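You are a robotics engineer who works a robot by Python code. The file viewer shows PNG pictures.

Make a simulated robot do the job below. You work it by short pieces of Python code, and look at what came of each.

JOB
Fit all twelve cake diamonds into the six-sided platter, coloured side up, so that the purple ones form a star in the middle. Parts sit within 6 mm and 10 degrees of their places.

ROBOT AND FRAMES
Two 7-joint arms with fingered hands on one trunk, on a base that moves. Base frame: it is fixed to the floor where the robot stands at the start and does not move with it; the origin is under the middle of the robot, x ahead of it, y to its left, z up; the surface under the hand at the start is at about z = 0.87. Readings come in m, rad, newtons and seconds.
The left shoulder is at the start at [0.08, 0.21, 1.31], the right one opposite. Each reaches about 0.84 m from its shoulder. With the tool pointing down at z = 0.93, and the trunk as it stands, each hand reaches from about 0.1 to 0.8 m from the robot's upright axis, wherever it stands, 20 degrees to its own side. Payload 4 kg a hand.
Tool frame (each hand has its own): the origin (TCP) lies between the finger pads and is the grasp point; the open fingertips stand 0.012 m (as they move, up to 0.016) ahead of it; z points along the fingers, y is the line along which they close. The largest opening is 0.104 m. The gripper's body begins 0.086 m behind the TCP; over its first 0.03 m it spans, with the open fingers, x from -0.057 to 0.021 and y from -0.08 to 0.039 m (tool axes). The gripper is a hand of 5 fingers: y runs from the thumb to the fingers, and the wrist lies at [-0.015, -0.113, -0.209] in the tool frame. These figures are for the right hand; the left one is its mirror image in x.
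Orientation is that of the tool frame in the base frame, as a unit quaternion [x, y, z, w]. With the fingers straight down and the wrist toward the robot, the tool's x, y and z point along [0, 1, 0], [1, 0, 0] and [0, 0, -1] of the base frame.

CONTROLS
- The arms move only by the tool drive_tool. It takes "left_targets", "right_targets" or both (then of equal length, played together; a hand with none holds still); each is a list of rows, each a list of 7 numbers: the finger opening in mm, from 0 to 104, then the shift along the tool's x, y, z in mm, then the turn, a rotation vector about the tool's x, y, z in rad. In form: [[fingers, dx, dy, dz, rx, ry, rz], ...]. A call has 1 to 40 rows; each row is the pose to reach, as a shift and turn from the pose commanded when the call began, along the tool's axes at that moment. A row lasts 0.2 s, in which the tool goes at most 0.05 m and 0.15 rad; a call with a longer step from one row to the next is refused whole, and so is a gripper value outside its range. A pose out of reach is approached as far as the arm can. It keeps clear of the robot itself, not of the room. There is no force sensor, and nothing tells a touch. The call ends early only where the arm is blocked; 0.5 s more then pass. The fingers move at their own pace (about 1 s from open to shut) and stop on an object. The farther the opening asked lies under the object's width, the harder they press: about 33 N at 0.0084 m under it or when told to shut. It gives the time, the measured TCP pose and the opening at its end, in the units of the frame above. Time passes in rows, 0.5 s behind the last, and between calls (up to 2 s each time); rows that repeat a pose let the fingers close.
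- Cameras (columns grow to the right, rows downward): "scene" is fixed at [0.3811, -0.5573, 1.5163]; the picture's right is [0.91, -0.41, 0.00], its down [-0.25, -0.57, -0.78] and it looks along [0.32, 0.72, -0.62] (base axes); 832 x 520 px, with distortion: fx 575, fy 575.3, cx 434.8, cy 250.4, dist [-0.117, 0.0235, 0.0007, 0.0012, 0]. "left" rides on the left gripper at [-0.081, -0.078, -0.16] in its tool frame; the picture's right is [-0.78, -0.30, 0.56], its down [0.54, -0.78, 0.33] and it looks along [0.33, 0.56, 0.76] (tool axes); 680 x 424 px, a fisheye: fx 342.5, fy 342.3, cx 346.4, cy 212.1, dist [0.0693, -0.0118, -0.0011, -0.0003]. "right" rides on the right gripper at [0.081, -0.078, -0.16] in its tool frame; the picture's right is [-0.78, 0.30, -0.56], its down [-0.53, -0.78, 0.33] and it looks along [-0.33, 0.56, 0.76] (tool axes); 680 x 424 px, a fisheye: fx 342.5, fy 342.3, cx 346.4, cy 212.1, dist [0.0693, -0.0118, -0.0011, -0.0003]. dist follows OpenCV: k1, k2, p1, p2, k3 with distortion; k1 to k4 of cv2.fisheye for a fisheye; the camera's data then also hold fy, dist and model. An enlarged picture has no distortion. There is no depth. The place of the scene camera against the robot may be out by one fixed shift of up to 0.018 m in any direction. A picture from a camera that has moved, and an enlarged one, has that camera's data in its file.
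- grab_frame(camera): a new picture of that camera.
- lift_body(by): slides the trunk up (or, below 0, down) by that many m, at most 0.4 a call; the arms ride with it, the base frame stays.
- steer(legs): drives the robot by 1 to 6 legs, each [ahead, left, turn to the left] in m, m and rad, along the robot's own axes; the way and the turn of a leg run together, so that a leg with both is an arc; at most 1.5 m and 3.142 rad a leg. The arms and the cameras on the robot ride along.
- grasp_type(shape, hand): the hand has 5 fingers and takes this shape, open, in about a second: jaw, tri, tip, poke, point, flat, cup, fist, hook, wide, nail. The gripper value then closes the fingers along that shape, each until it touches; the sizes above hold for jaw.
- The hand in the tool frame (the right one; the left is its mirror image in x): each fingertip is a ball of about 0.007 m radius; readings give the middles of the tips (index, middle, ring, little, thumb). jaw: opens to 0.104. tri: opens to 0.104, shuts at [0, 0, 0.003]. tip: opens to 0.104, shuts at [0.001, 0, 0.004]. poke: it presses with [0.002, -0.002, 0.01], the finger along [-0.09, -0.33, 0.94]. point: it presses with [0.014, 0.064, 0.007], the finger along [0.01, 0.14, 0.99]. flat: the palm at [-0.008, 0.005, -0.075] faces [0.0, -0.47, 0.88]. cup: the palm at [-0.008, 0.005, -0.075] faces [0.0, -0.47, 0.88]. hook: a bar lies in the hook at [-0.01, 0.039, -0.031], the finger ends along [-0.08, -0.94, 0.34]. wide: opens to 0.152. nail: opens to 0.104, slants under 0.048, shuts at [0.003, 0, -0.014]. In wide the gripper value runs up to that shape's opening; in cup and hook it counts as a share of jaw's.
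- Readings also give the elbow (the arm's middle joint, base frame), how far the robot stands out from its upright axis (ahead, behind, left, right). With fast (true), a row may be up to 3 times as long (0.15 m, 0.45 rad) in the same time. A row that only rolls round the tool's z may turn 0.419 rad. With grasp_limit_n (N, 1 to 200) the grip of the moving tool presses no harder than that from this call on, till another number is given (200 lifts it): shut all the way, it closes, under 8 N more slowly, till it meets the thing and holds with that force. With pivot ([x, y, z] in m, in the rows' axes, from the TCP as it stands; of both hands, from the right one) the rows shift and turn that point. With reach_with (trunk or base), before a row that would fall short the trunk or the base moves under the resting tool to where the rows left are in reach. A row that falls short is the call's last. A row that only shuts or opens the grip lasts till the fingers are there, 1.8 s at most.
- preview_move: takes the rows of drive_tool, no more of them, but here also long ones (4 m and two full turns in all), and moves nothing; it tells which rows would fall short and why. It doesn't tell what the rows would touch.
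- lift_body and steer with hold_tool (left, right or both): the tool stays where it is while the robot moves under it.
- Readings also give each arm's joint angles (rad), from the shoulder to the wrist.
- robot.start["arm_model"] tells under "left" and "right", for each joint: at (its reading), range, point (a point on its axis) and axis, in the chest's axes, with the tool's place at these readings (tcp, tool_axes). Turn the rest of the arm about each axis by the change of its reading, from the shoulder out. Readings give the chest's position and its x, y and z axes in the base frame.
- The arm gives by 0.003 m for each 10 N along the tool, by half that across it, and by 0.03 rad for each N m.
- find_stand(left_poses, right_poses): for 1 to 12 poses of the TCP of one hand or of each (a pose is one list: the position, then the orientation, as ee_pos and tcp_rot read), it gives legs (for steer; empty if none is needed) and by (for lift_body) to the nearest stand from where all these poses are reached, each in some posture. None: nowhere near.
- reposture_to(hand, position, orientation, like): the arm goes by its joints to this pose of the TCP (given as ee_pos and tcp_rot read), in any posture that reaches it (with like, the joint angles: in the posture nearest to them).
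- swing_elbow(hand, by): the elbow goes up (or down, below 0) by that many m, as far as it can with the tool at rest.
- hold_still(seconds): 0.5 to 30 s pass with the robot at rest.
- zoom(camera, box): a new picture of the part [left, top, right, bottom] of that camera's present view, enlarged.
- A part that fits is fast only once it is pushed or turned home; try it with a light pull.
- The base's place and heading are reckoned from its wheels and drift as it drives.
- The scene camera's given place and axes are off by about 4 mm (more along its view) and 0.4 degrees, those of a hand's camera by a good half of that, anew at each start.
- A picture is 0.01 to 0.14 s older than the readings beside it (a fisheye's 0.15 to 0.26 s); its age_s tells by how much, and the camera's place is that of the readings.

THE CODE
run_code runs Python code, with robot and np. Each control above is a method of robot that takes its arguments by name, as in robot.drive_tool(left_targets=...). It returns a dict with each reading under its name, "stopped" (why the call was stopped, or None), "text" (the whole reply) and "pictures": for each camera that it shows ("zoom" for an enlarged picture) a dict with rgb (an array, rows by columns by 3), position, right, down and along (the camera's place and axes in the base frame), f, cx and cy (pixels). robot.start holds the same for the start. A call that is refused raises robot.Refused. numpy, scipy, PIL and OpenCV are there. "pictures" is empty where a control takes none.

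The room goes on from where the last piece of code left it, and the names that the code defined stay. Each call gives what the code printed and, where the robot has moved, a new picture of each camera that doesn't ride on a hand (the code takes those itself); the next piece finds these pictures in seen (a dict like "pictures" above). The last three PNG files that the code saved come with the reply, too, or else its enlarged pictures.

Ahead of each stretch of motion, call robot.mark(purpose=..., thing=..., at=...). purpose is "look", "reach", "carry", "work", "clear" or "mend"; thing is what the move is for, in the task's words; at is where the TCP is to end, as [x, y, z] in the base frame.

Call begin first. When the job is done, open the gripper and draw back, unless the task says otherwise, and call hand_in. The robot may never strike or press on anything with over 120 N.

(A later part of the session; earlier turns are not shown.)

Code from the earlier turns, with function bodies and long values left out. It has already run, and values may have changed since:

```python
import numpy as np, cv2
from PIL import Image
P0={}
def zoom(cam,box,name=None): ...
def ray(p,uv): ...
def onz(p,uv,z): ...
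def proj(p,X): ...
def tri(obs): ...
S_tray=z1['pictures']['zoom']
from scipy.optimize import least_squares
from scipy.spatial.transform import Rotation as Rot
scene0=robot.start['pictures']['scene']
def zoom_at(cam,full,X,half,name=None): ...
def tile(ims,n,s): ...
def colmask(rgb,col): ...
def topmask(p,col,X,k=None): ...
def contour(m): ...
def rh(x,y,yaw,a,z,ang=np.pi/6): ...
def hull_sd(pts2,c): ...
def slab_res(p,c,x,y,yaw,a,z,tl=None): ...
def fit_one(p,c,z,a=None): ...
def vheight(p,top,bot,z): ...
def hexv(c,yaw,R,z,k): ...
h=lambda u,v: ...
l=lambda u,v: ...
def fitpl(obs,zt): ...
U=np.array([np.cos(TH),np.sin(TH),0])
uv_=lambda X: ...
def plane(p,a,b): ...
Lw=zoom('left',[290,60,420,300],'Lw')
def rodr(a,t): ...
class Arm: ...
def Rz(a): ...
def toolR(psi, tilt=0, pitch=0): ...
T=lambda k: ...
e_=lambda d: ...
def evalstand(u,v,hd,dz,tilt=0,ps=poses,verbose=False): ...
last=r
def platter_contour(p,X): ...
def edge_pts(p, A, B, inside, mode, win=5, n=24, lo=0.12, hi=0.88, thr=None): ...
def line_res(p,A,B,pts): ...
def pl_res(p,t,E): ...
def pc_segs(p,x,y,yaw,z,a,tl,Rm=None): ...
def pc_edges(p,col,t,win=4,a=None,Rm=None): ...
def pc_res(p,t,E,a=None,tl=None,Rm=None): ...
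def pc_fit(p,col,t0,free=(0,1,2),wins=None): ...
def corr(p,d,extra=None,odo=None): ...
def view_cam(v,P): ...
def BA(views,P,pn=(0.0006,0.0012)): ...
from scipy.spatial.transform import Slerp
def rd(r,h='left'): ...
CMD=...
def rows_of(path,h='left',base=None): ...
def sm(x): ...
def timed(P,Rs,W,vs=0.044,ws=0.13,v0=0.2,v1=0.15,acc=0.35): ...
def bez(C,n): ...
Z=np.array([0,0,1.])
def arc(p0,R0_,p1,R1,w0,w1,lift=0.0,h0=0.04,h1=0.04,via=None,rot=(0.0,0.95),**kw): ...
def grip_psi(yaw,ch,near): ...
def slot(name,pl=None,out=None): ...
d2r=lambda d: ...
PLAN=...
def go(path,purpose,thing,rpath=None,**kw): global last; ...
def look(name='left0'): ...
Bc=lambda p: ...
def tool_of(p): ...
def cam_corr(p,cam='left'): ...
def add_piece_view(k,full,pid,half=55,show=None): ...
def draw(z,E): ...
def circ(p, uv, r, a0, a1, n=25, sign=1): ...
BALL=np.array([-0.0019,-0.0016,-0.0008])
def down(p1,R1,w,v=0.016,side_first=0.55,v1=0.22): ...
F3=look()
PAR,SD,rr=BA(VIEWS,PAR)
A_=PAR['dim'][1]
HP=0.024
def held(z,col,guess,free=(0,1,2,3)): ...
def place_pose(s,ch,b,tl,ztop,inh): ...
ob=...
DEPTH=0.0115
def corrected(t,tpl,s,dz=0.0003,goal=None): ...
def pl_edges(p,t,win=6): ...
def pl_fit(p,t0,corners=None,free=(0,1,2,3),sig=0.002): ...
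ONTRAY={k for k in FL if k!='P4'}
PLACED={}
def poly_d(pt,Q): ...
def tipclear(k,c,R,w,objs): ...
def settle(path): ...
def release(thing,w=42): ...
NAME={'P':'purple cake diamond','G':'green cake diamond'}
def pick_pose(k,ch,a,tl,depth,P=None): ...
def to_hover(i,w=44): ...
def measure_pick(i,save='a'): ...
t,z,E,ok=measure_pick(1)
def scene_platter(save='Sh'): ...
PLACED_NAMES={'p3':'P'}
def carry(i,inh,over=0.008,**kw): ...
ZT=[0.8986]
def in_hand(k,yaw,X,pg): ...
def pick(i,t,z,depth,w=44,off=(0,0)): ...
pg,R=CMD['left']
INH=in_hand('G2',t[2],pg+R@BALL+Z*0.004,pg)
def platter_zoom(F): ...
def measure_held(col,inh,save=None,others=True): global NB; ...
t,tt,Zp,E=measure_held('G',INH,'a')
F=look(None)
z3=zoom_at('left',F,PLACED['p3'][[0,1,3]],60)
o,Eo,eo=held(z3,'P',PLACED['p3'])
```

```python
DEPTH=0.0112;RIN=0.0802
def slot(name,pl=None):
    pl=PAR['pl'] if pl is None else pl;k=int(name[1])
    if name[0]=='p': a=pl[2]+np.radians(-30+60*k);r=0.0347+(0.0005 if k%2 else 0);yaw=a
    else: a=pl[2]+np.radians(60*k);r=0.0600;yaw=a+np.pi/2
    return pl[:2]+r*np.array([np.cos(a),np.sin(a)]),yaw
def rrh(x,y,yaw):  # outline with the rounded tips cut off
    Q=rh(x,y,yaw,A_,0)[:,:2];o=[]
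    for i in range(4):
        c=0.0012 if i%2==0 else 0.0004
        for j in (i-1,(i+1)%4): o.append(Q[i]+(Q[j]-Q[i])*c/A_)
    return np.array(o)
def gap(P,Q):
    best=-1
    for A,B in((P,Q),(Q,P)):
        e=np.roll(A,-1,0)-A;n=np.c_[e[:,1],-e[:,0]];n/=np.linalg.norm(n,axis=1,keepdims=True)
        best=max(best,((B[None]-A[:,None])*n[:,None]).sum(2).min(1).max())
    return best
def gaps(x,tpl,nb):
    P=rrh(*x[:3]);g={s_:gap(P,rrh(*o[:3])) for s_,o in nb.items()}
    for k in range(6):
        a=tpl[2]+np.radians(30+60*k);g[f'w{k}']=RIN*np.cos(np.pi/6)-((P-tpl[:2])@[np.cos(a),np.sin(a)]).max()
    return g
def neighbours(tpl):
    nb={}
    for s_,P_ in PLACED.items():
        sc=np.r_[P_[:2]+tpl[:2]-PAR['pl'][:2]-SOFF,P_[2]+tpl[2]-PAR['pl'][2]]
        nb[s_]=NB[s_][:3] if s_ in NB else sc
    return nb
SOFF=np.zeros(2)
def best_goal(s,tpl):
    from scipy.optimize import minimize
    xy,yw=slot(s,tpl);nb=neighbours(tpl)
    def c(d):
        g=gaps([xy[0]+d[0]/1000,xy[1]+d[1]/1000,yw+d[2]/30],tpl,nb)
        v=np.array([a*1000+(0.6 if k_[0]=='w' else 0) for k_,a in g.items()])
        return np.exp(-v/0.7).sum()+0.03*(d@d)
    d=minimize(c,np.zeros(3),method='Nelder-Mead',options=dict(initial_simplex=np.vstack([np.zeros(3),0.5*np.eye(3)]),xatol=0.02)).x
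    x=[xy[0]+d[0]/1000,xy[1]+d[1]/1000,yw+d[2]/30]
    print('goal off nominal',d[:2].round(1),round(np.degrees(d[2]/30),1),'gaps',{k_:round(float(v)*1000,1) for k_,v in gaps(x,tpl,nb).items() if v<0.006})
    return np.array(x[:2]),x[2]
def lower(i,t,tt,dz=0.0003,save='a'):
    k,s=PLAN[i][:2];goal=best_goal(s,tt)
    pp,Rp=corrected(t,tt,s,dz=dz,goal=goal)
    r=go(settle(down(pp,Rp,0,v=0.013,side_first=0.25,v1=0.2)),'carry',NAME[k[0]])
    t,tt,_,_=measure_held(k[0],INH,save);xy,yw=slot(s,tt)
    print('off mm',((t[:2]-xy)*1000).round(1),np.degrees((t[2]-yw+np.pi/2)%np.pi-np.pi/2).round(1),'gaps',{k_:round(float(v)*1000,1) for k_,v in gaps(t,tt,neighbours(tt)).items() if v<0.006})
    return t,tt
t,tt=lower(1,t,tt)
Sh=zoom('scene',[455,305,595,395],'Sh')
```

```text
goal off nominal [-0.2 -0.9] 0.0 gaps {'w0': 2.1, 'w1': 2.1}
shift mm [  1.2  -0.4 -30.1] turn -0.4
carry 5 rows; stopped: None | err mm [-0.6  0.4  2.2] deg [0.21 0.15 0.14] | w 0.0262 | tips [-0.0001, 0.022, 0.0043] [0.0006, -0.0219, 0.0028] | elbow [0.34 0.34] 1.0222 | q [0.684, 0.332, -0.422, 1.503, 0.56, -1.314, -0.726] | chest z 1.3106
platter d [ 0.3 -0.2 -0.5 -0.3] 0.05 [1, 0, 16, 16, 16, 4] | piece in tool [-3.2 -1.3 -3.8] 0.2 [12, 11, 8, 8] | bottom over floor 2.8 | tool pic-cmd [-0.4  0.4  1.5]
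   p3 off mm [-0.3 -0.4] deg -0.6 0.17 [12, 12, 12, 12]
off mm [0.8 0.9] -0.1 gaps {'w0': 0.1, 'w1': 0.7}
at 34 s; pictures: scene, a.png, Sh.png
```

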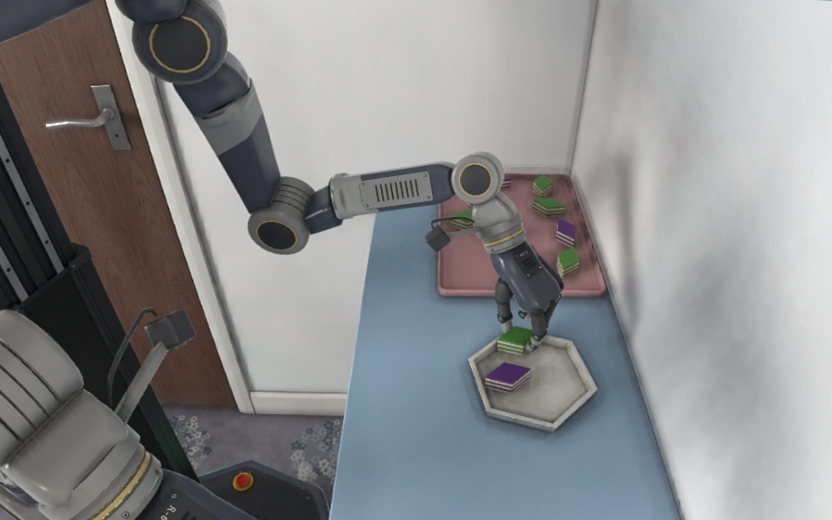

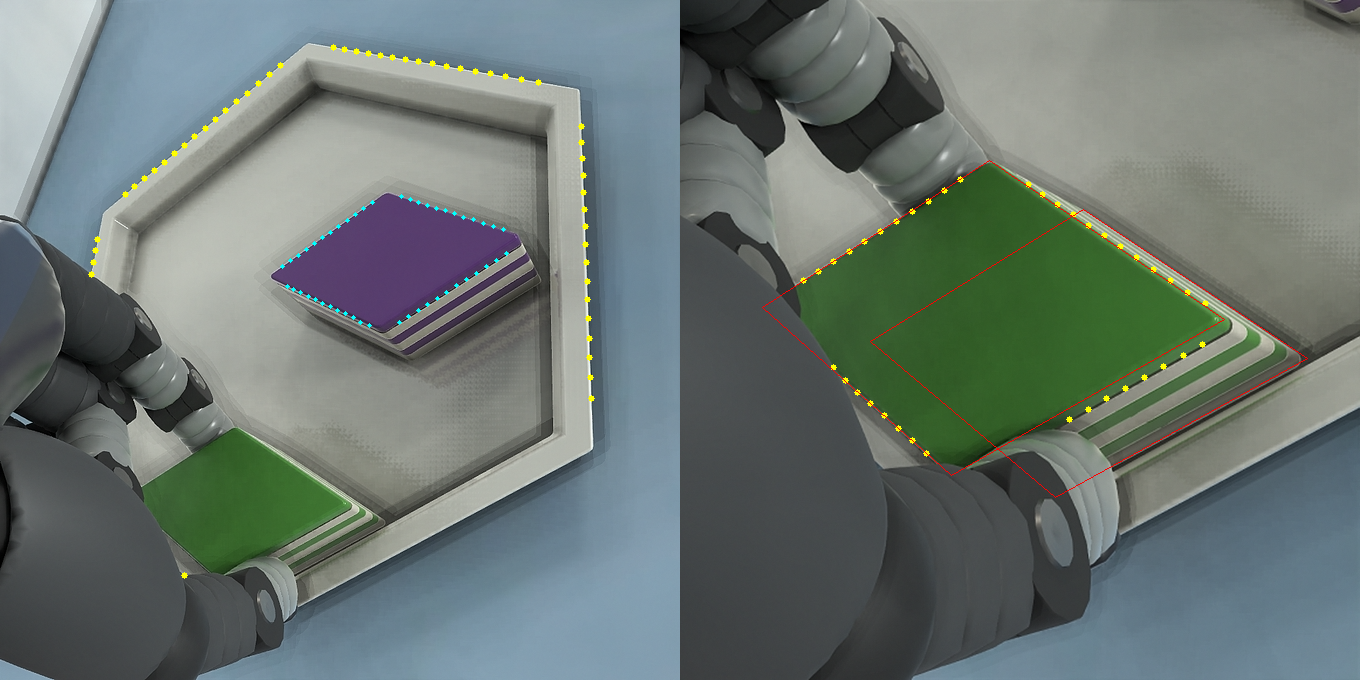

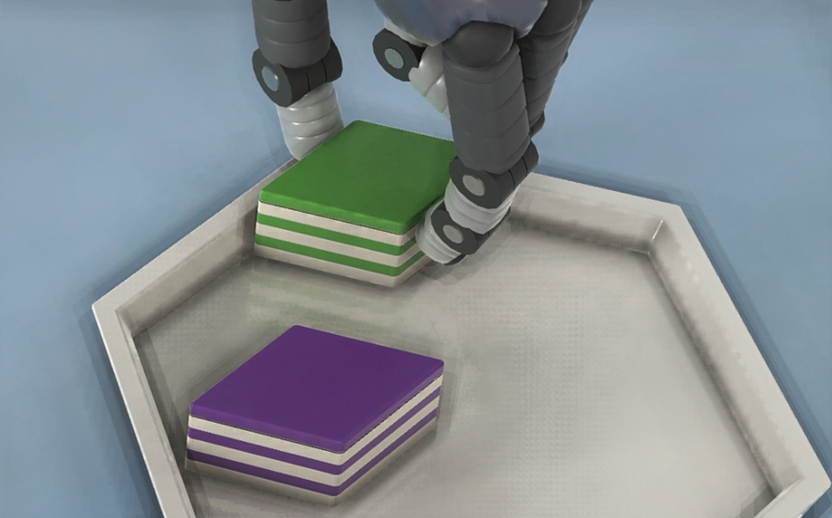

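```python
def scene_pl():
    S=zoom('scene',[460,318,610,436]);q=cam_corr(S,'scene');tS,E,e=pl_fit(q,PAR['pl'],free=(0,1,2));return S,q,tS
S,q,tS=scene_pl();print('scene platter',(tS-PAR['pl'])*1000)
def stereo_height(col,t,tt,S=None):
    S=S or zoom_at('scene',scene0,t[[0,1,3]]+[0.011,0.008,0],45);q=cam_corr(S,'scene')
    rel=t[[0,1,3]]-tt[[0,1,3]]+PAR['pl'][[0,1,3]]
    ts,Es,e=pc_fit(q,col,[rel[0],rel[1],t[2],rel[2]],wins=(10,5,3))
    Xs=ts[[0,1,3]]-np.r_[tS[:2]-PAR['pl'][:2],0];d=Xs-q['position'];d/=-d[2]
    k=-(Xs[:2]-rel[:2])@d[:2]/(d[:2]@d[:2])
    print('scene-hand mm',((Xs-rel)[:2]*1000).round(1),'fit',round(e,2),[len(x) for x in Es],'-> bottom over floor',round((rel[2]-k-HP-PAR['pl'][3]+DEPTH)*1000,1))
stereo_height('G',t,tt)
stereo_height('P',NB['p3'],tt)
```

```text
scene platter [-0.1     0.1881 -0.5436  0.      0.    ]
scene-hand mm [-0.3 -1.1] fit 0.04 [12, 0, 9, 12] -> bottom over floor 1.6
scene-hand mm [ 0.2 -0.1] fit 0.21 [12, 12, 12, 12] -> bottom over floor 0.0
at 34 s; pictures: 142_zoom.png, 143_zoom.png, 144_zoom.png
```

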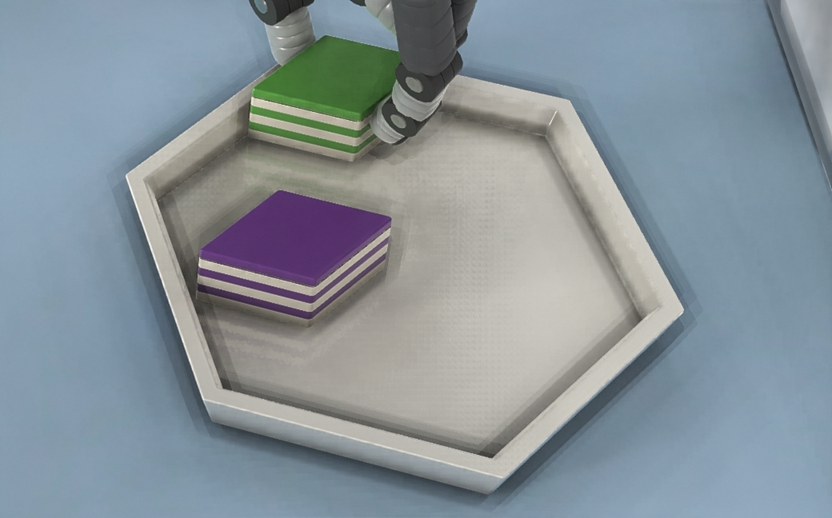

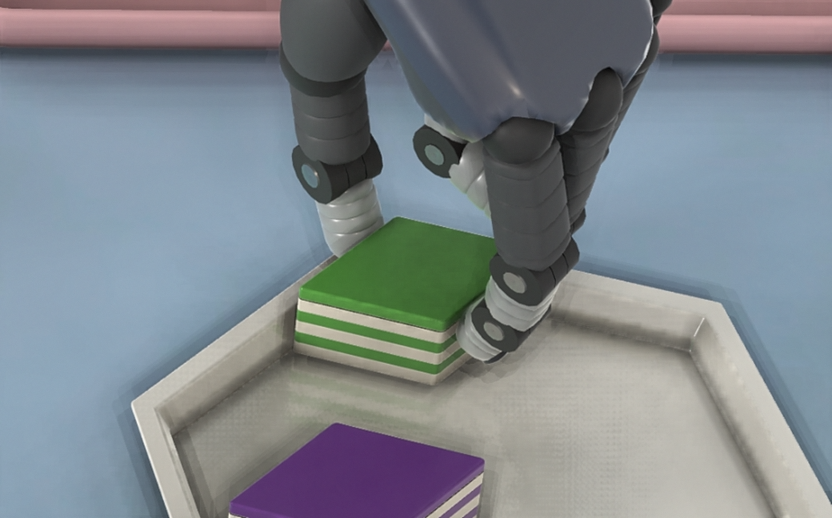

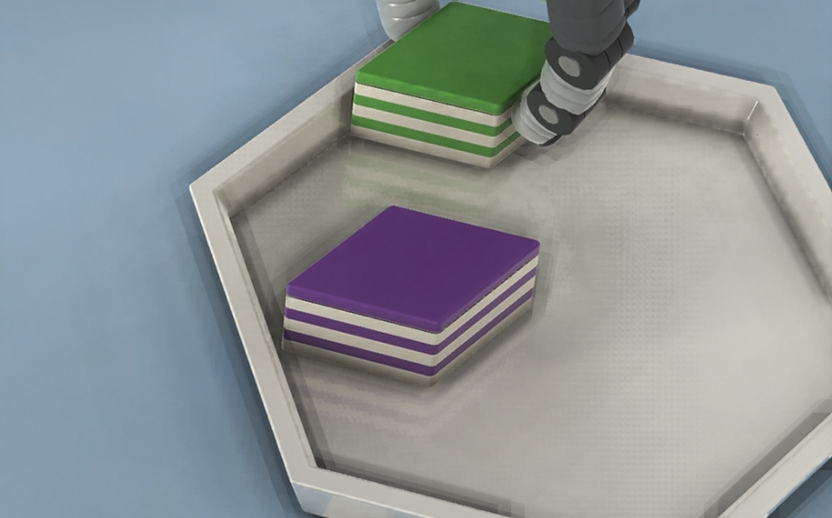

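```python
print(CMD['left'][0])
p,R=CMD['left']
go([(p-Z*0.0016,R,0)],'carry',NAME['G'])
release(NAME['G'])
PLACED_NAMES['g1']='G'
to_hover(2)
t,z,E,ok=measure_pick(2)
S=scene_platter()
```

```text
[ 0.7218 -0.0868  0.8976]
carry 1 rows; stopped: None | err mm [-0.6  0.4  3.6] deg [0.32 0.17 0.14] | w 0.0262 | tips [-0.0001, 0.022, 0.0043] [0.0006, -0.0219, 0.0028] | elbow [0.34 0.34] 1.0222 | q [0.684, 0.333, -0.422, 1.499, 0.56, -1.314, -0.726] | chest z 1.3103
clear 1 rows; stopped: None | err mm [-1.8  0.2  0.5] deg [0.21 0.15 0.14] | w 0.0426 | tips [-0.0001, 0.0285, 0.0039] [-0.0001, -0.0299, 0.0034] | elbow [0.34 0.34] 1.0203 | q [0.684, 0.33, -0.422, 1.496, 0.56, -1.307, -0.73] | chest z 1.3098
P1 tip clearance [(13.9, 'G1'), (69.2, 'P3')]
reach 14 rows; stopped: None | err mm [-2.3  0.1  0.6] deg [ 0.    0.   -0.02] | w 0.043 | tips [-0.0003, 0.0293, 0.004] [-0.0004, -0.0281, 0.0033] | elbow [0.33 0.34] 1.0189 | q [0.75, 0.319, -0.215, 1.555, 0.003, -1.223, 0.108] | chest z 1.3099
P1 d mm [-0.  -1.7  0.5] deg -0.1 res 0.03 [12, 12, 12, 12] | tool pic-cmd [-0.9 -0.3  0.4]
p3 off mm [-0.2 -0.1] deg -0.6 0.03 [12, 12, 12, 12]
g1 off mm [ 2.  -0.7] deg -0.0 0.02 [12, 12, 12, 12]
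at 39 s; pictures: scene, a.png, Sh.png
```

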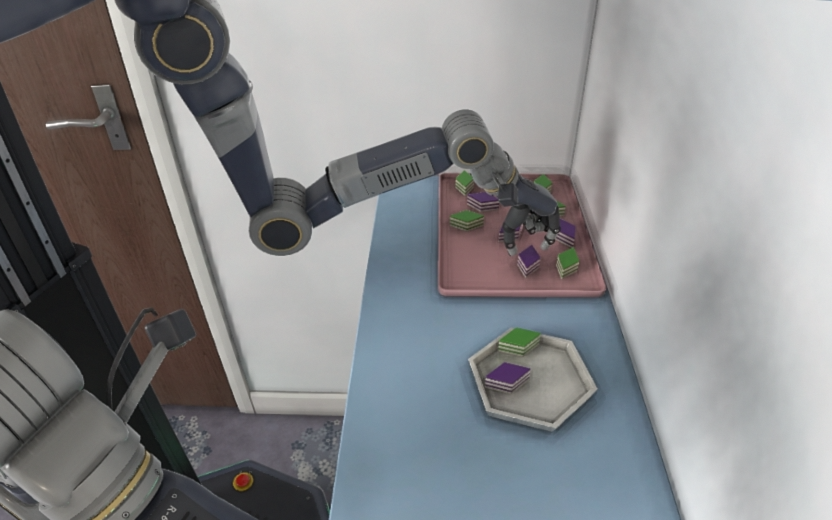

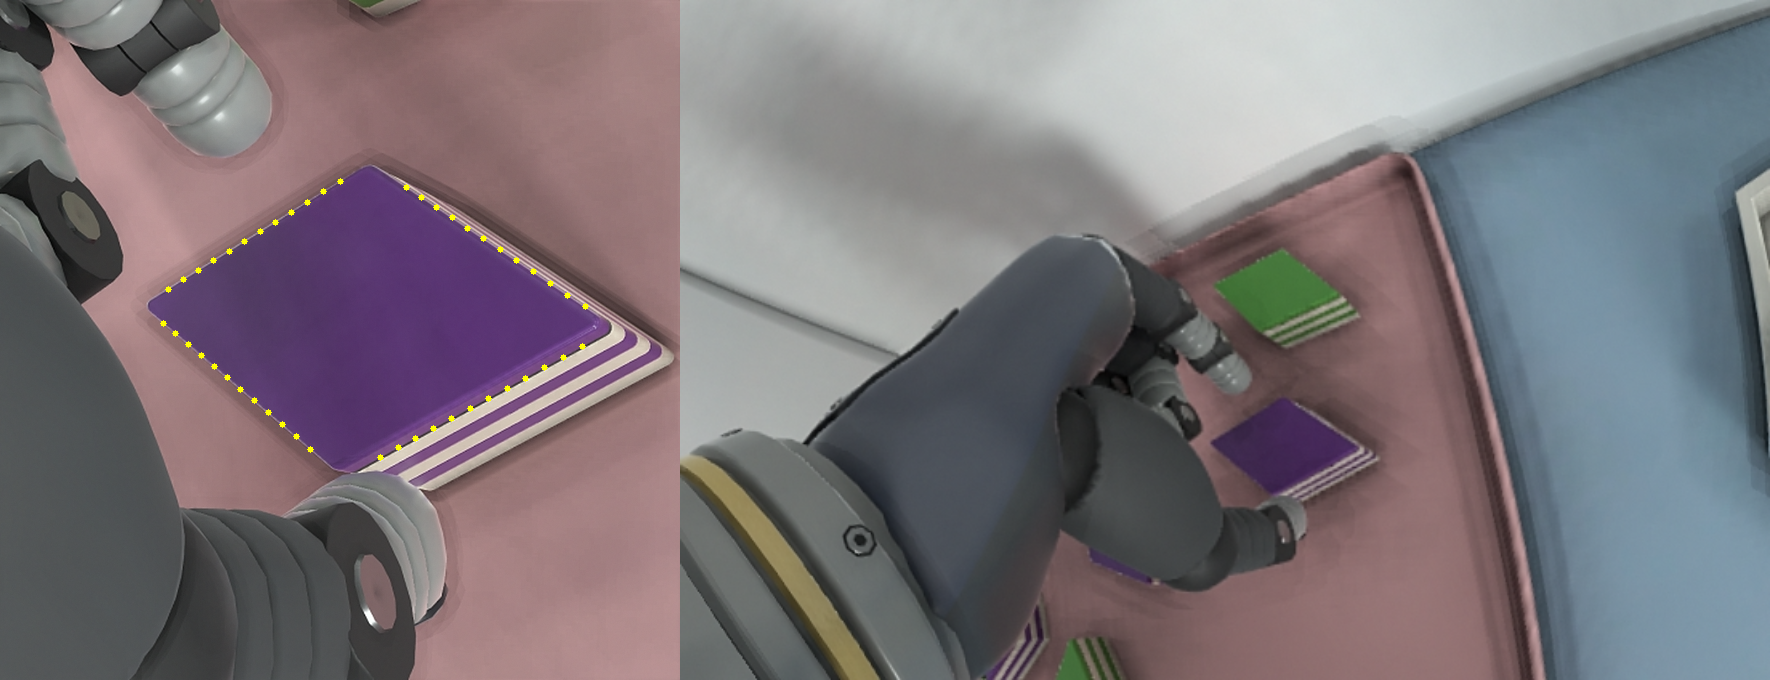

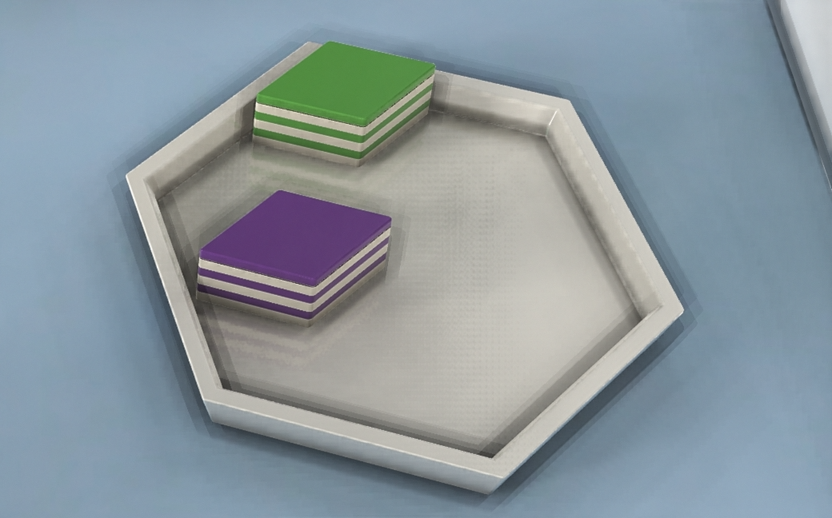

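```python
Zt=zoom('left',[310,205,420,345]);Sh=zoom('scene',[480,215,580,277])
Image.fromarray(cv2.resize(Zt['rgb'],None,fx=2,fy=2,interpolation=cv2.INTER_CUBIC)).save('a.png');Image.fromarray(cv2.resize(Sh['rgb'],None,fx=2,fy=2,interpolation=cv2.INTER_CUBIC)).save('b.png')
ts,Es,e=pc_fit(cam_corr(Sh,'scene'),'P',t);print(ts,t,e)
```

```text
[0.828  0.0702 0.9079 0.8992] [0.8286 0.0692 0.9069 0.8992] 0.10484956053152206
at 39 s; pictures: a.png, b.png
```

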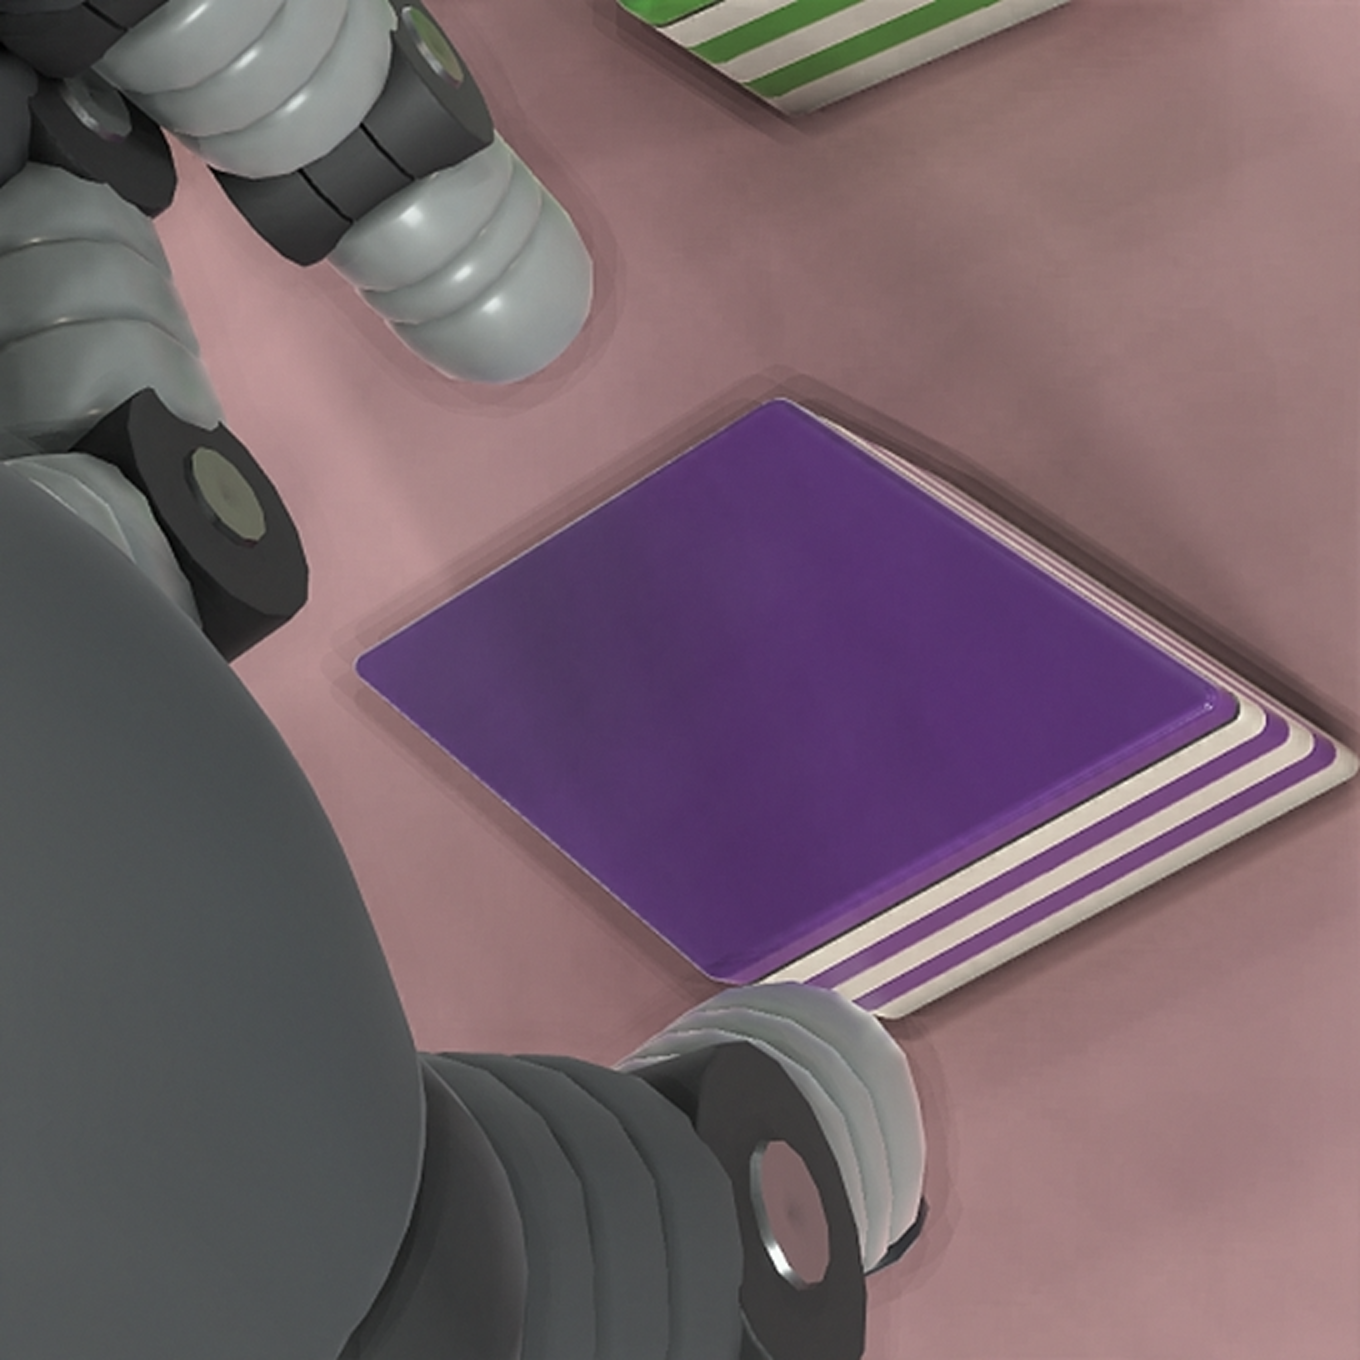

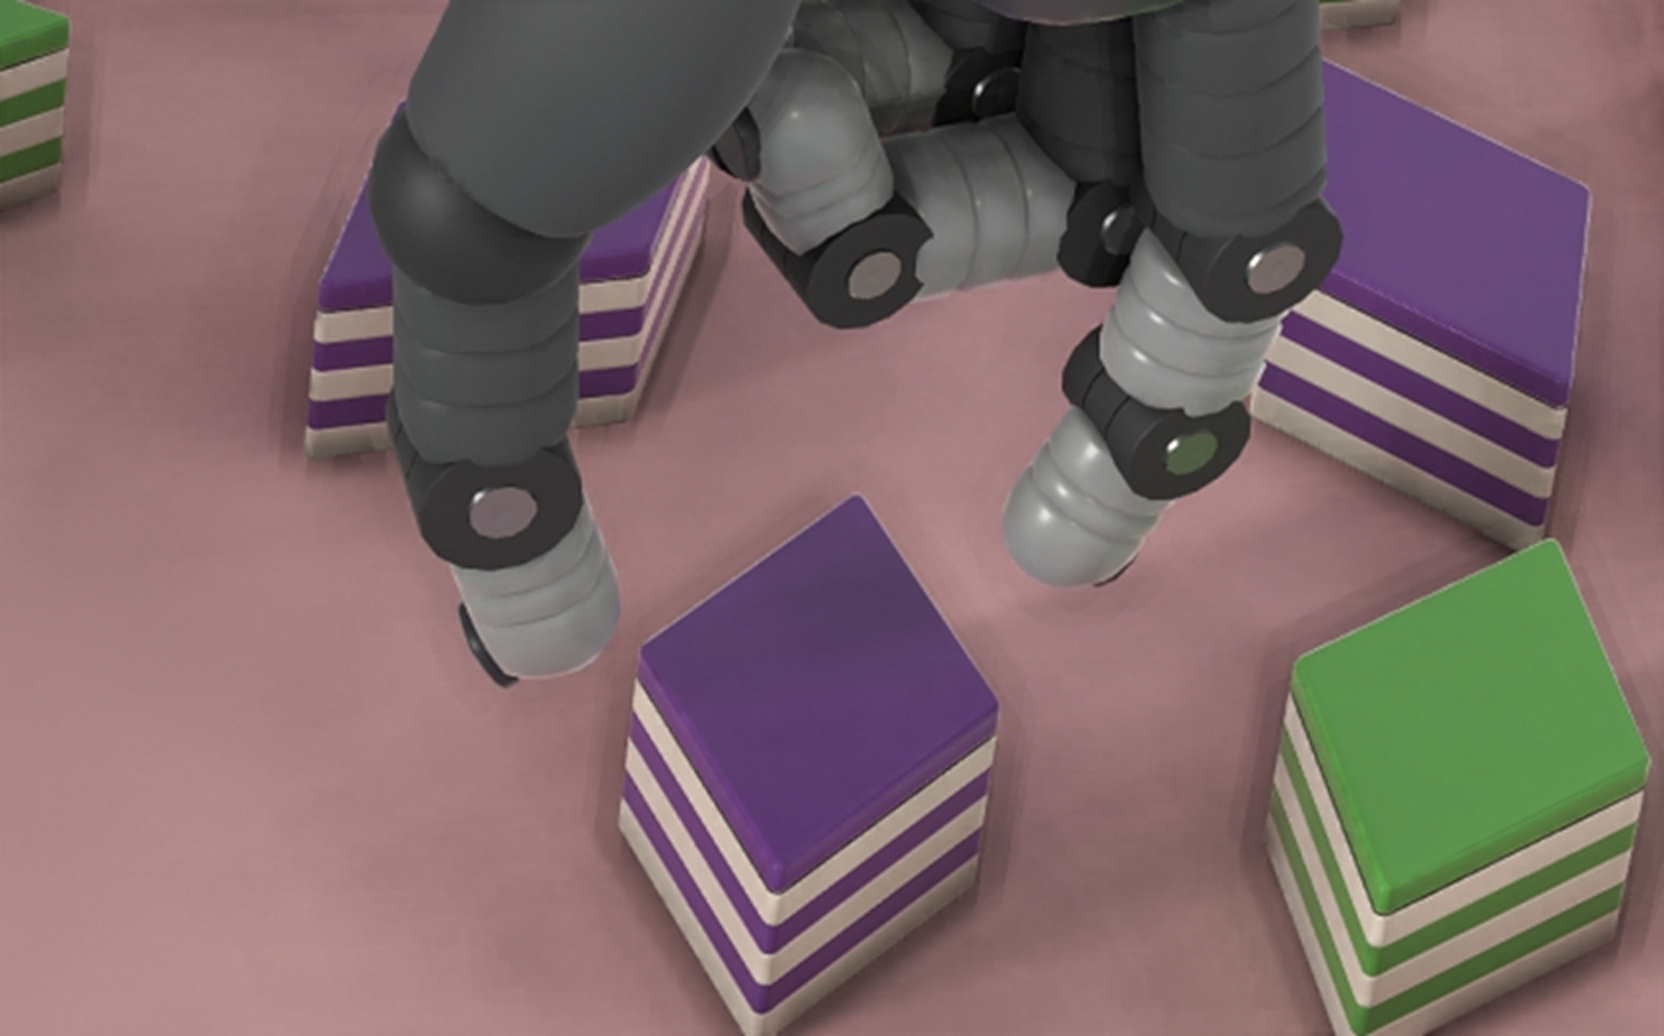

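```python
qh=cam_corr(Zt);qs=cam_corr(Sh,'scene');qs['position']=qs['position']+np.r_[t[:2]-ts[:2],0]
tp,tR=tool_of(Zt)
for nm,a,ra,b,rb in [('index',(492,281),102,(1068,522),64),('thumb',(786,1121),138,(549,607),71)]:
    X,e=tri([(qh,h(*a)),(qs,h(*b))]);print(nm,e,'tool frame',(tR.T@(X-tp)*1000).round(1),'over top',round((X[2]-t[3])*1000,1),'radius',round(rb/2/qs['f']*((X-qs['position'])@qs['along'])*1000,1))
print('piece in tool',(tR.T@(t[[0,1,3]]-tp)*1000).round(1))
```

```text
index [0.2, 0.2] tool frame [-3.1 25.5  1.1] over top 15.0 radius 6.6
thumb [0.2, 0.2] tool frame [ -2.1 -30.9   1.5] over top 14.6 radius 7.2
piece in tool [-3.2 -0.5 16.1]
at 39 s; pictures: none, as the robot has not moved
```

```python
BALL=np.array([-0.0024,-0.0015,0.0013]);TIPZ=0.0106
def arc(p0,R0_,p1,R1,w0,w1,lift=0.0,h0=0.04,h1=0.04,via=None,rot=(0.0,0.95),drop=0.0,**kw):
    a=p0+Z*lift;b=p1+Z*drop;mid=[] if via is None else [via]
    P=bez([a,a+Z*h0]+mid+[b+Z*h1,b],200);s=np.r_[0,np.cumsum(np.linalg.norm(np.diff(P,axis=0),axis=1))];s/=s[-1]
    f=sm((s-rot[0])/(rot[1]-rot[0]));g=sm(s/0.6)
    if lift>0: P=np.vstack([bez([p0,a],30)[:-1],P]);f=np.r_[np.zeros(29),f];g=np.r_[np.zeros(29),g]
    if drop>0: P=np.vstack([P,bez([b,p1],30)[1:]]);f=np.r_[f,np.ones(29)];g=np.r_[g,np.ones(29)]
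    Rs=Slerp([0,1],Rot.from_matrix([R0_,R1]))(f)
    return timed(P,Rs,w0+(w1-w0)*g,**kw)
def carry(i,inh,over=0.005,**kw):
    k,s,ch,a,b,tl=PLAN[i]
    ph,Rh=place_pose(s,ch,b,tl,PAR['pl'][3]-DEPTH+2*HP+over,inh)
    path=arc(*CMD['left'],ph+Z*0.003,Rh,0,0,lift=0.028,h0=0.035,h1=0.022,drop=0.008,rot=(0.06,0.92),v0=0.15,v1=0.1,acc=0.28,**kw)
    path=settle(path+[(ph,Rh,0)])
    pv=robot.preview_move(left_targets=rows_of(path))['text'];assert 'every row is in reach' in pv,pv
    return go(path,'carry',NAME[k[0]])
INH=pick(2,t,z,0.0055)
if INH:
    carry(2,INH);t,tt,Zp,E=measure_held('P',INH,'a');Sh=zoom('scene',[455,300,615,425],'Sh');stereo_height('P',t,tt)
```

```text
top z 0.8987
reach 3 rows; stopped: None | err mm [-1.9 -0.3  1.8] deg [-0.08  0.09  0.09] | w 0.043 | tips [-0.0003, 0.0293, 0.004] [-0.0004, -0.0281, 0.0033] | elbow [0.33 0.34] 1.0185 | q [0.747, 0.305, -0.213, 1.503, -0.002, -1.159, 0.11] | chest z 1.3099
reach 1 rows; stopped: None | err mm [-1.9 -0.3  1.7] deg [0.   0.   0.09] | w 0.0311 | tips [-0.0011, 0.0201, 0.0038] [0.0001, -0.0234, 0.0028] | elbow [0.33 0.34] 1.0185 | q [0.747, 0.305, -0.213, 1.503, -0.002, -1.157, 0.11] | chest z 1.3099
in tool [-2.7 -2.9 -3. ] turned 0.6 0.18 [8, 8, 12, 9]
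carry 11 rows; stopped: None | err mm [-1.9 -1.1  0.8] deg [-0.07  0.09  0.1 ] | w 0.0288 | tips [-0.0001, 0.0202, 0.0041] [-0.0001, -0.0229, 0.003] | elbow [0.35 0.31] 1.0198 | q [0.33, 0.36, -0.436, 1.58, -0.25, -1.398, 0.677] | chest z 1.3092
platter d [ 1.7 -0.2  0.5 -0.5] 0.18 [2, 16, 16, 16, 16, 16] | piece in tool [-3.1 -3.1 -3.8] 0.03 [8, 8, 12, 6] | bottom over floor 32.2 | tool pic-cmd [-1.1  1.2  1.8]
   p3 off mm [-0.5 -0.4] deg -0.5 0.2 [12, 12, 12, 12]
scene-hand mm [ 0.6 -1.1] fit 0.16 [9, 8, 12, 6] -> bottom over floor 31.7
at 44 s; pictures: scene, a.png, Sh.png
```

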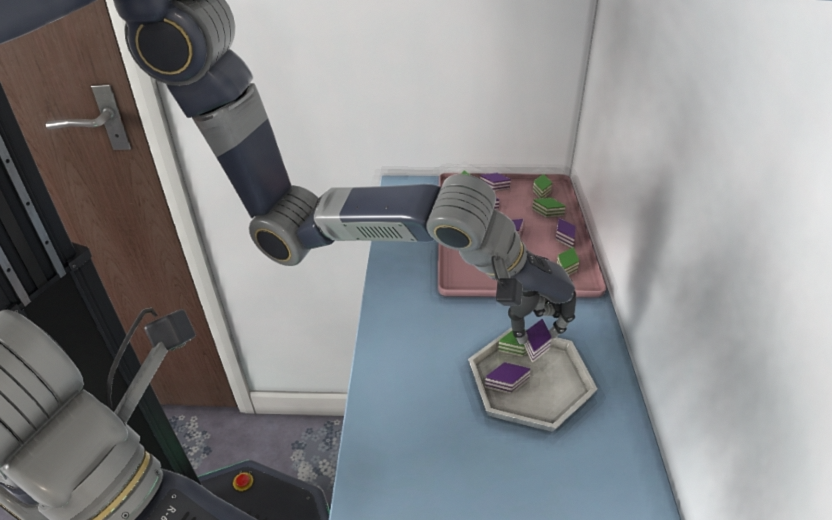

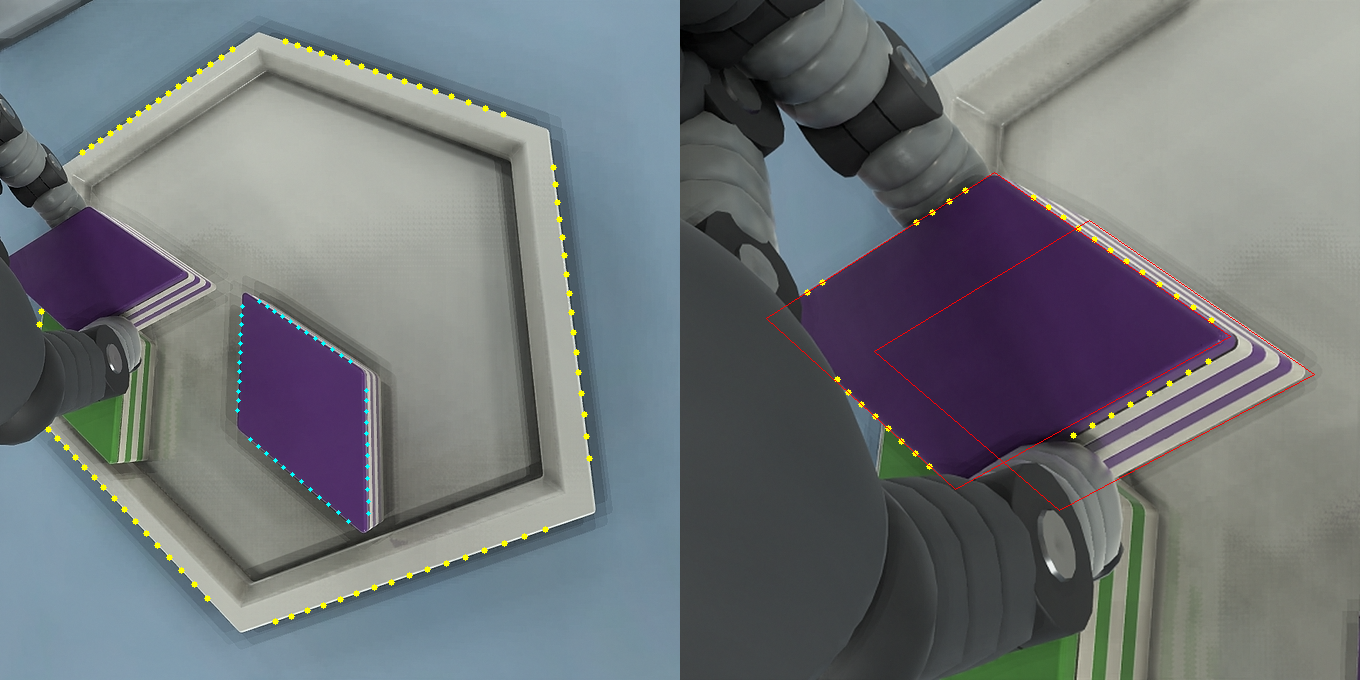

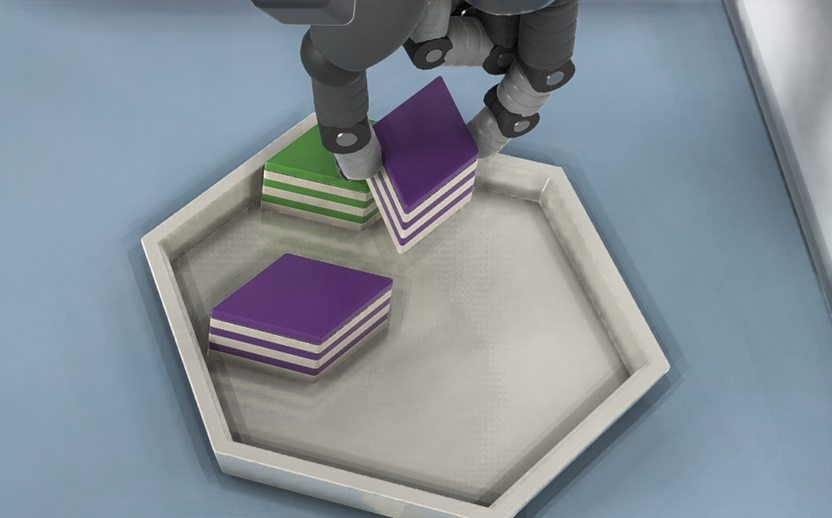

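```python
from scipy.optimize import minimize
ROUT={'p':0.0012,'g':0.0002}
def final_goal(s,tpl):
    xy,yw=slot(s,tpl)
    d=(xy-tpl[:2])/np.linalg.norm(xy-tpl[:2])
    return xy+d*(0.0008 if s in('p1','p5') else 0.0002 if s[0]=='g' else 0),yw
def opt_goal(xy,yw,tpl,nb,want,wall_want,lam=0.03):
    def c(d):
        g=gaps([xy[0]+d[0]/1000,xy[1]+d[1]/1000,yw+d[2]/30],tpl,nb)
        return sum(max(0,(wall_want if k_[0]=='w' else want)-a*1000)**2 for k_,a in g.items())+lam*(d[0]**2+d[1]**2+2*d[2]**2)
    d=minimize(c,np.zeros(3),method='Nelder-Mead',options=dict(initial_simplex=np.vstack([np.zeros(3),0.5*np.eye(3)]),xatol=0.02)).x
    x=np.array([xy[0]+d[0]/1000,xy[1]+d[1]/1000,yw+d[2]/30])
    print('  goal shift',d[:2].round(1),round(np.degrees(d[2]/30),1),'gaps',{k_:round(float(v)*1000,1) for k_,v in gaps(x,tpl,nb).items() if v<0.005})
    return x
def lower(i,t,tt,dz,save='a',final=None,entry=None):
    k,s=PLAN[i][:2];nb=neighbours(tt);xy,yw=final_goal(s,tt)
    fin=final if final is not None else opt_goal(xy,yw,tt,nb,0.6,1.0)
    ent=entry if entry is not None else opt_goal(fin[:2],fin[2],tt,nb,2.8,-2.0)
    p0,R0_=CMD['left'];hv=t[3]-HP-tt[3]+DEPTH
    hc=(p0+R0_@INH['p'])[2]+0.0005-HP-(PAR['pl'][3]-DEPTH)
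    hnow=0.7*hv+0.3*hc;print('  height seen/commanded',round(hv*1000,1),round(hc*1000,1))
    def pose(x,hh):
        dy=(x[2]-t[2]+np.pi/2)%np.pi-np.pi/2;sh=np.r_[x[:2]-t[:2],hh-hnow];assert np.linalg.norm(sh[:2])<0.007 and abs(dy)<0.15
        return (p0+sh,Rz(dy)@R0_,0)
    print('  entry shift',((ent[:2]-t[:2])*1000).round(1))
    hs=[(0.0265,0),(0.019,0),(0.010,0.8),(0.004,1),(dz,1)]
    path=[pose(ent+(fin-ent)*f,hh) for hh,f in hs]
    r=go(path,'carry',NAME[k[0]])
    Zt=zoom('left',[300,205,430,345],save);tp,tR=tool_of(Zt);X=tp+tR@INH['p'];d=tR@INH['d']
    t2,E2,e2=held(Zt,k[0],[X[0],X[1],np.arctan2(d[1],d[0]),X[2]]);pin=tR.T@(t2[[0,1,3]]-tp)
    print('  in tool now',(pin*1000).round(1),round(e2,2))
    return (not r['stopped']) and rd(r)[0][2]-path[-1][0][2]<0.004 and np.linalg.norm(pin-INH['p'])<0.0025 and e2<0.6
ok=lower(2,t,tt,0.0003)
Sh=zoom('scene',[470,305,610,395],'Sh');print(ok)
```

```text
goal shift [ 0.1 -0.3] -0.0 gaps {'g1': 0.6, 'w0': 2.3}
  goal shift [ 0.7 -2. ] 0.0 gaps {'g1': 2.7, 'w0': 3.4}
  height seen/commanded 32.2 29.5
  entry shift [ 4.3 -2.7]
carry 5 rows; stopped: None | err mm [-1.1 -0.4  1.4] deg [-0.16  0.02  0.06] | w 0.0287 | tips [-0.0001, 0.0202, 0.0041] [-0.0001, -0.0229, 0.003] | elbow [0.35 0.31] 1.0189 | q [0.33, 0.335, -0.433, 1.496, -0.271, -1.299, 0.71] | chest z 1.3088
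  in tool now [-2.9 -2.9 -3.9] 0.04
True
at 45 s; pictures: scene, a.png, Sh.png
```

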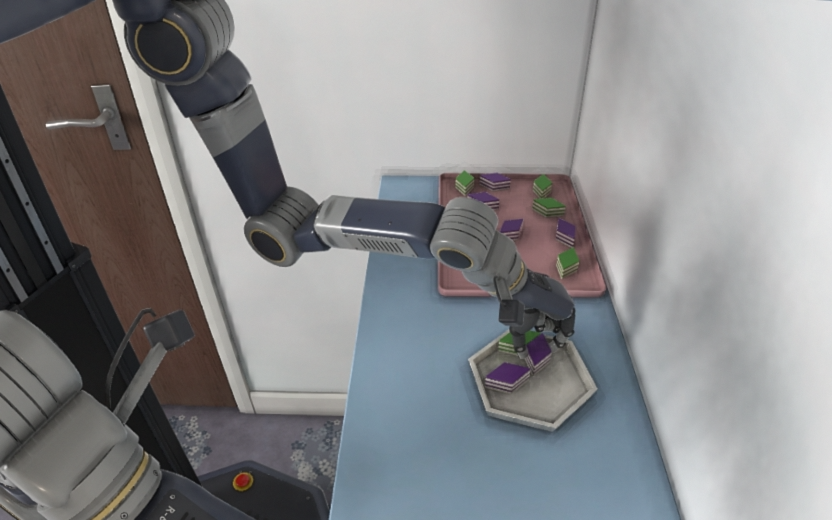

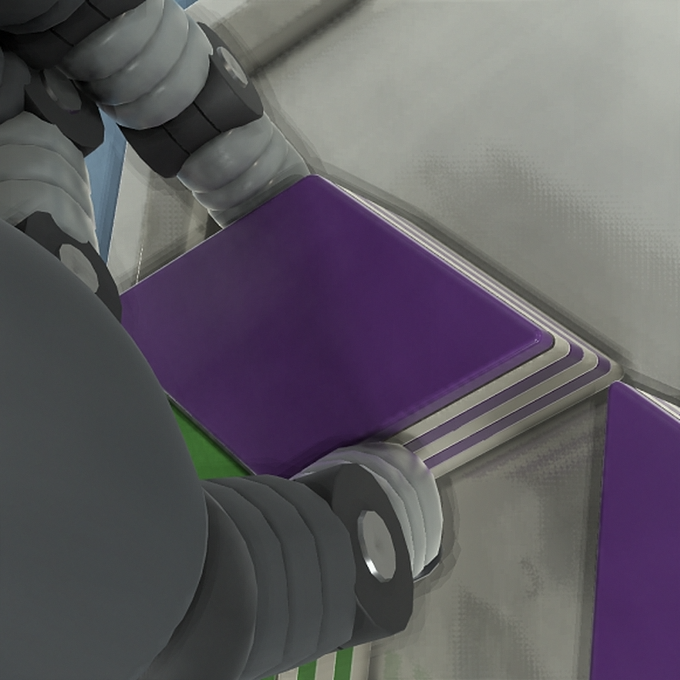

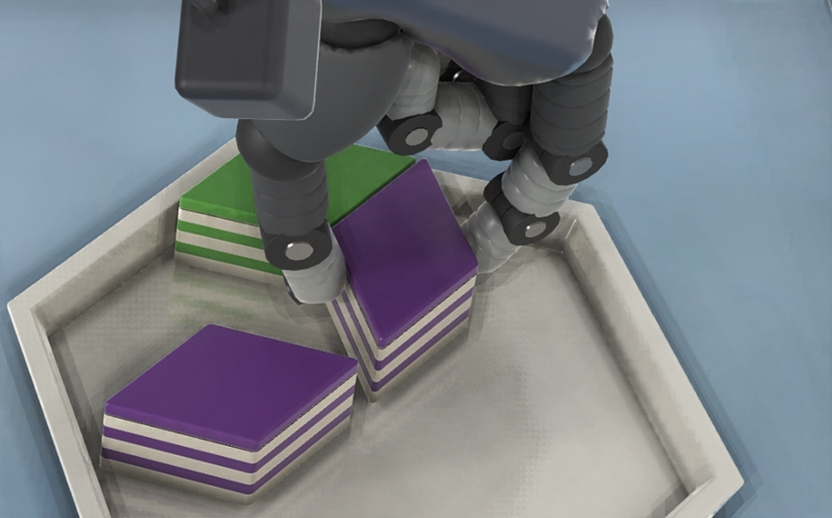

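```python
qs=cam_corr(S_tray,'scene');q3=cam_corr(F3)
def planes_line(p1,a1,b1,p2,a2,b2,ax,val):
    n1=plane(p1,a1,b1);n2=plane(p2,a2,b2)
    return np.linalg.solve(np.array([n1,n2,ax]),[n1@p1['position'],n2@p2['position'],val])
X=planes_line(qs,(150,466),(660,467),q3,(330,178.5),(495,234),U,0.7);print('front rim',uv_(X),X[2])
zr=X[2]
print('far rim (scene) inner/outer',uv_(onz(qs,[(200,55),(500,56),(200,51),(500,52)],zr)).ravel())
print('back rim (scene)',uv_(onz(qs,[(577,75),(690,420)],zr)).ravel())
qw=corr(Lw,PAR['left'],PAR['nL0'],PAR['odo']);print('left rim (hand)',uv_(onz(qw,[(297,170),(284,410)],zr)).ravel(),'back',uv_(onz(qw,[(350,93),(520,15)],zr)).ravel())
q0=corr(P0['left'],PAR['left'],PAR['nL0'],PAR['odo']);sc=cam_corr(scene0,'scene')
for zz in (0.92,1.1):
    X=planes_line(q0,(220,1),(330,96),sc,(598,2),(572,165),Z,zz);print('corner',uv_(X))
for k in ONTRAY: print(k,uv_(PAR[k][:2])[0])
Sw=zoom('scene',[430,140,600,215],'Sw')
```

```text
front rim [[0.7    0.3273]] 0.8869474080206151
far rim (scene) inner/outer [0.6248 0.6901 0.804  0.6922 0.6249 0.6947 0.8046 0.6969]
back rim (scene) [0.8463 0.6713 0.8461 0.3621]
left rim (hand) [0.7937 0.6966 0.5951 0.6937] back [0.8465 0.6516 0.8502 0.5166]
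corner [[0.8575 0.7272]]
corner [[0.8593 0.7321]]
G5 [0.7824 0.645 ]
P2 [0.8038 0.4866]
G1 [0.7933 0.3996]
G3 [0.6234 0.5213]
G4 [0.7844 0.5689]
P6 [0.6859 0.6612]
P3 [0.7038 0.4925]
P5 [0.6574 0.5861]
G6 [0.6231 0.6565]
at 45 s; pictures: Sw.png
```

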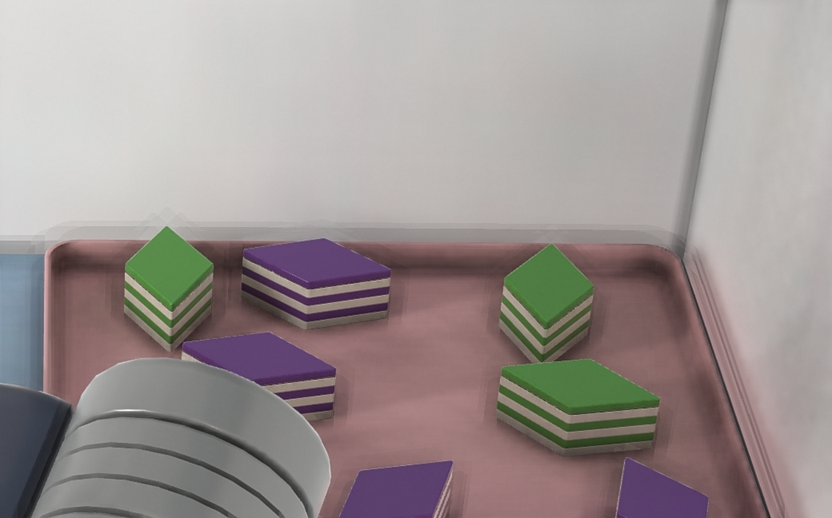

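```python
PLAN[7]=('G5','g2',-1,20,13,0);PLAN[11]=('P2','p4',-1,47,13,0)
release(NAME['P'],41)
PLACED_NAMES['p1']='P'
to_hover(3,w=42)
t,z,E,ok=measure_pick(3)
S=scene_platter()
```

```text
clear 1 rows; stopped: None | err mm [-1.3 -0.5  0.2] deg [-0.16  0.02  0.06] | w 0.0408 | tips [-0.0007, 0.0269, 0.0051] [0.0, -0.0297, 0.0035] | elbow [0.35 0.31] 1.0176 | q [0.328, 0.333, -0.433, 1.494, -0.272, -1.297, 0.712] | chest z 1.3084
P6 tip clearance [(59.2, 'G5'), (20.9, 'G6')]
reach 15 rows; stopped: None | err mm [-0.8  0.6  1.2] deg [-0.13  0.1  -0.14] | w 0.0416 | tips [-0.0003, 0.0285, 0.0037] [0.0, -0.0297, 0.0035] | elbow [0.39 0.4 ] 1.0472 | q [1.016, 0.6, -0.119, 1.161, -0.311, -1.18, 0.195] | chest z 1.3096
P6 d mm [ 0.1 -2.8  0.2] deg 0.2 res 0.06 [7, 12, 12, 11] | tool pic-cmd [0.1 0.7 0.5]
p3 off mm [-0.2 -0.1] deg -0.6 0.03 [12, 12, 12, 12]
g1 off mm [1.1 0.1] deg 0.5 0.36 [12, 12, 12, 12]
p1 off mm [-0.9 -0.2] deg 0.4 0.24 [12, 12, 12, 0]
at 50 s; pictures: scene, a.png, Sh.png
```

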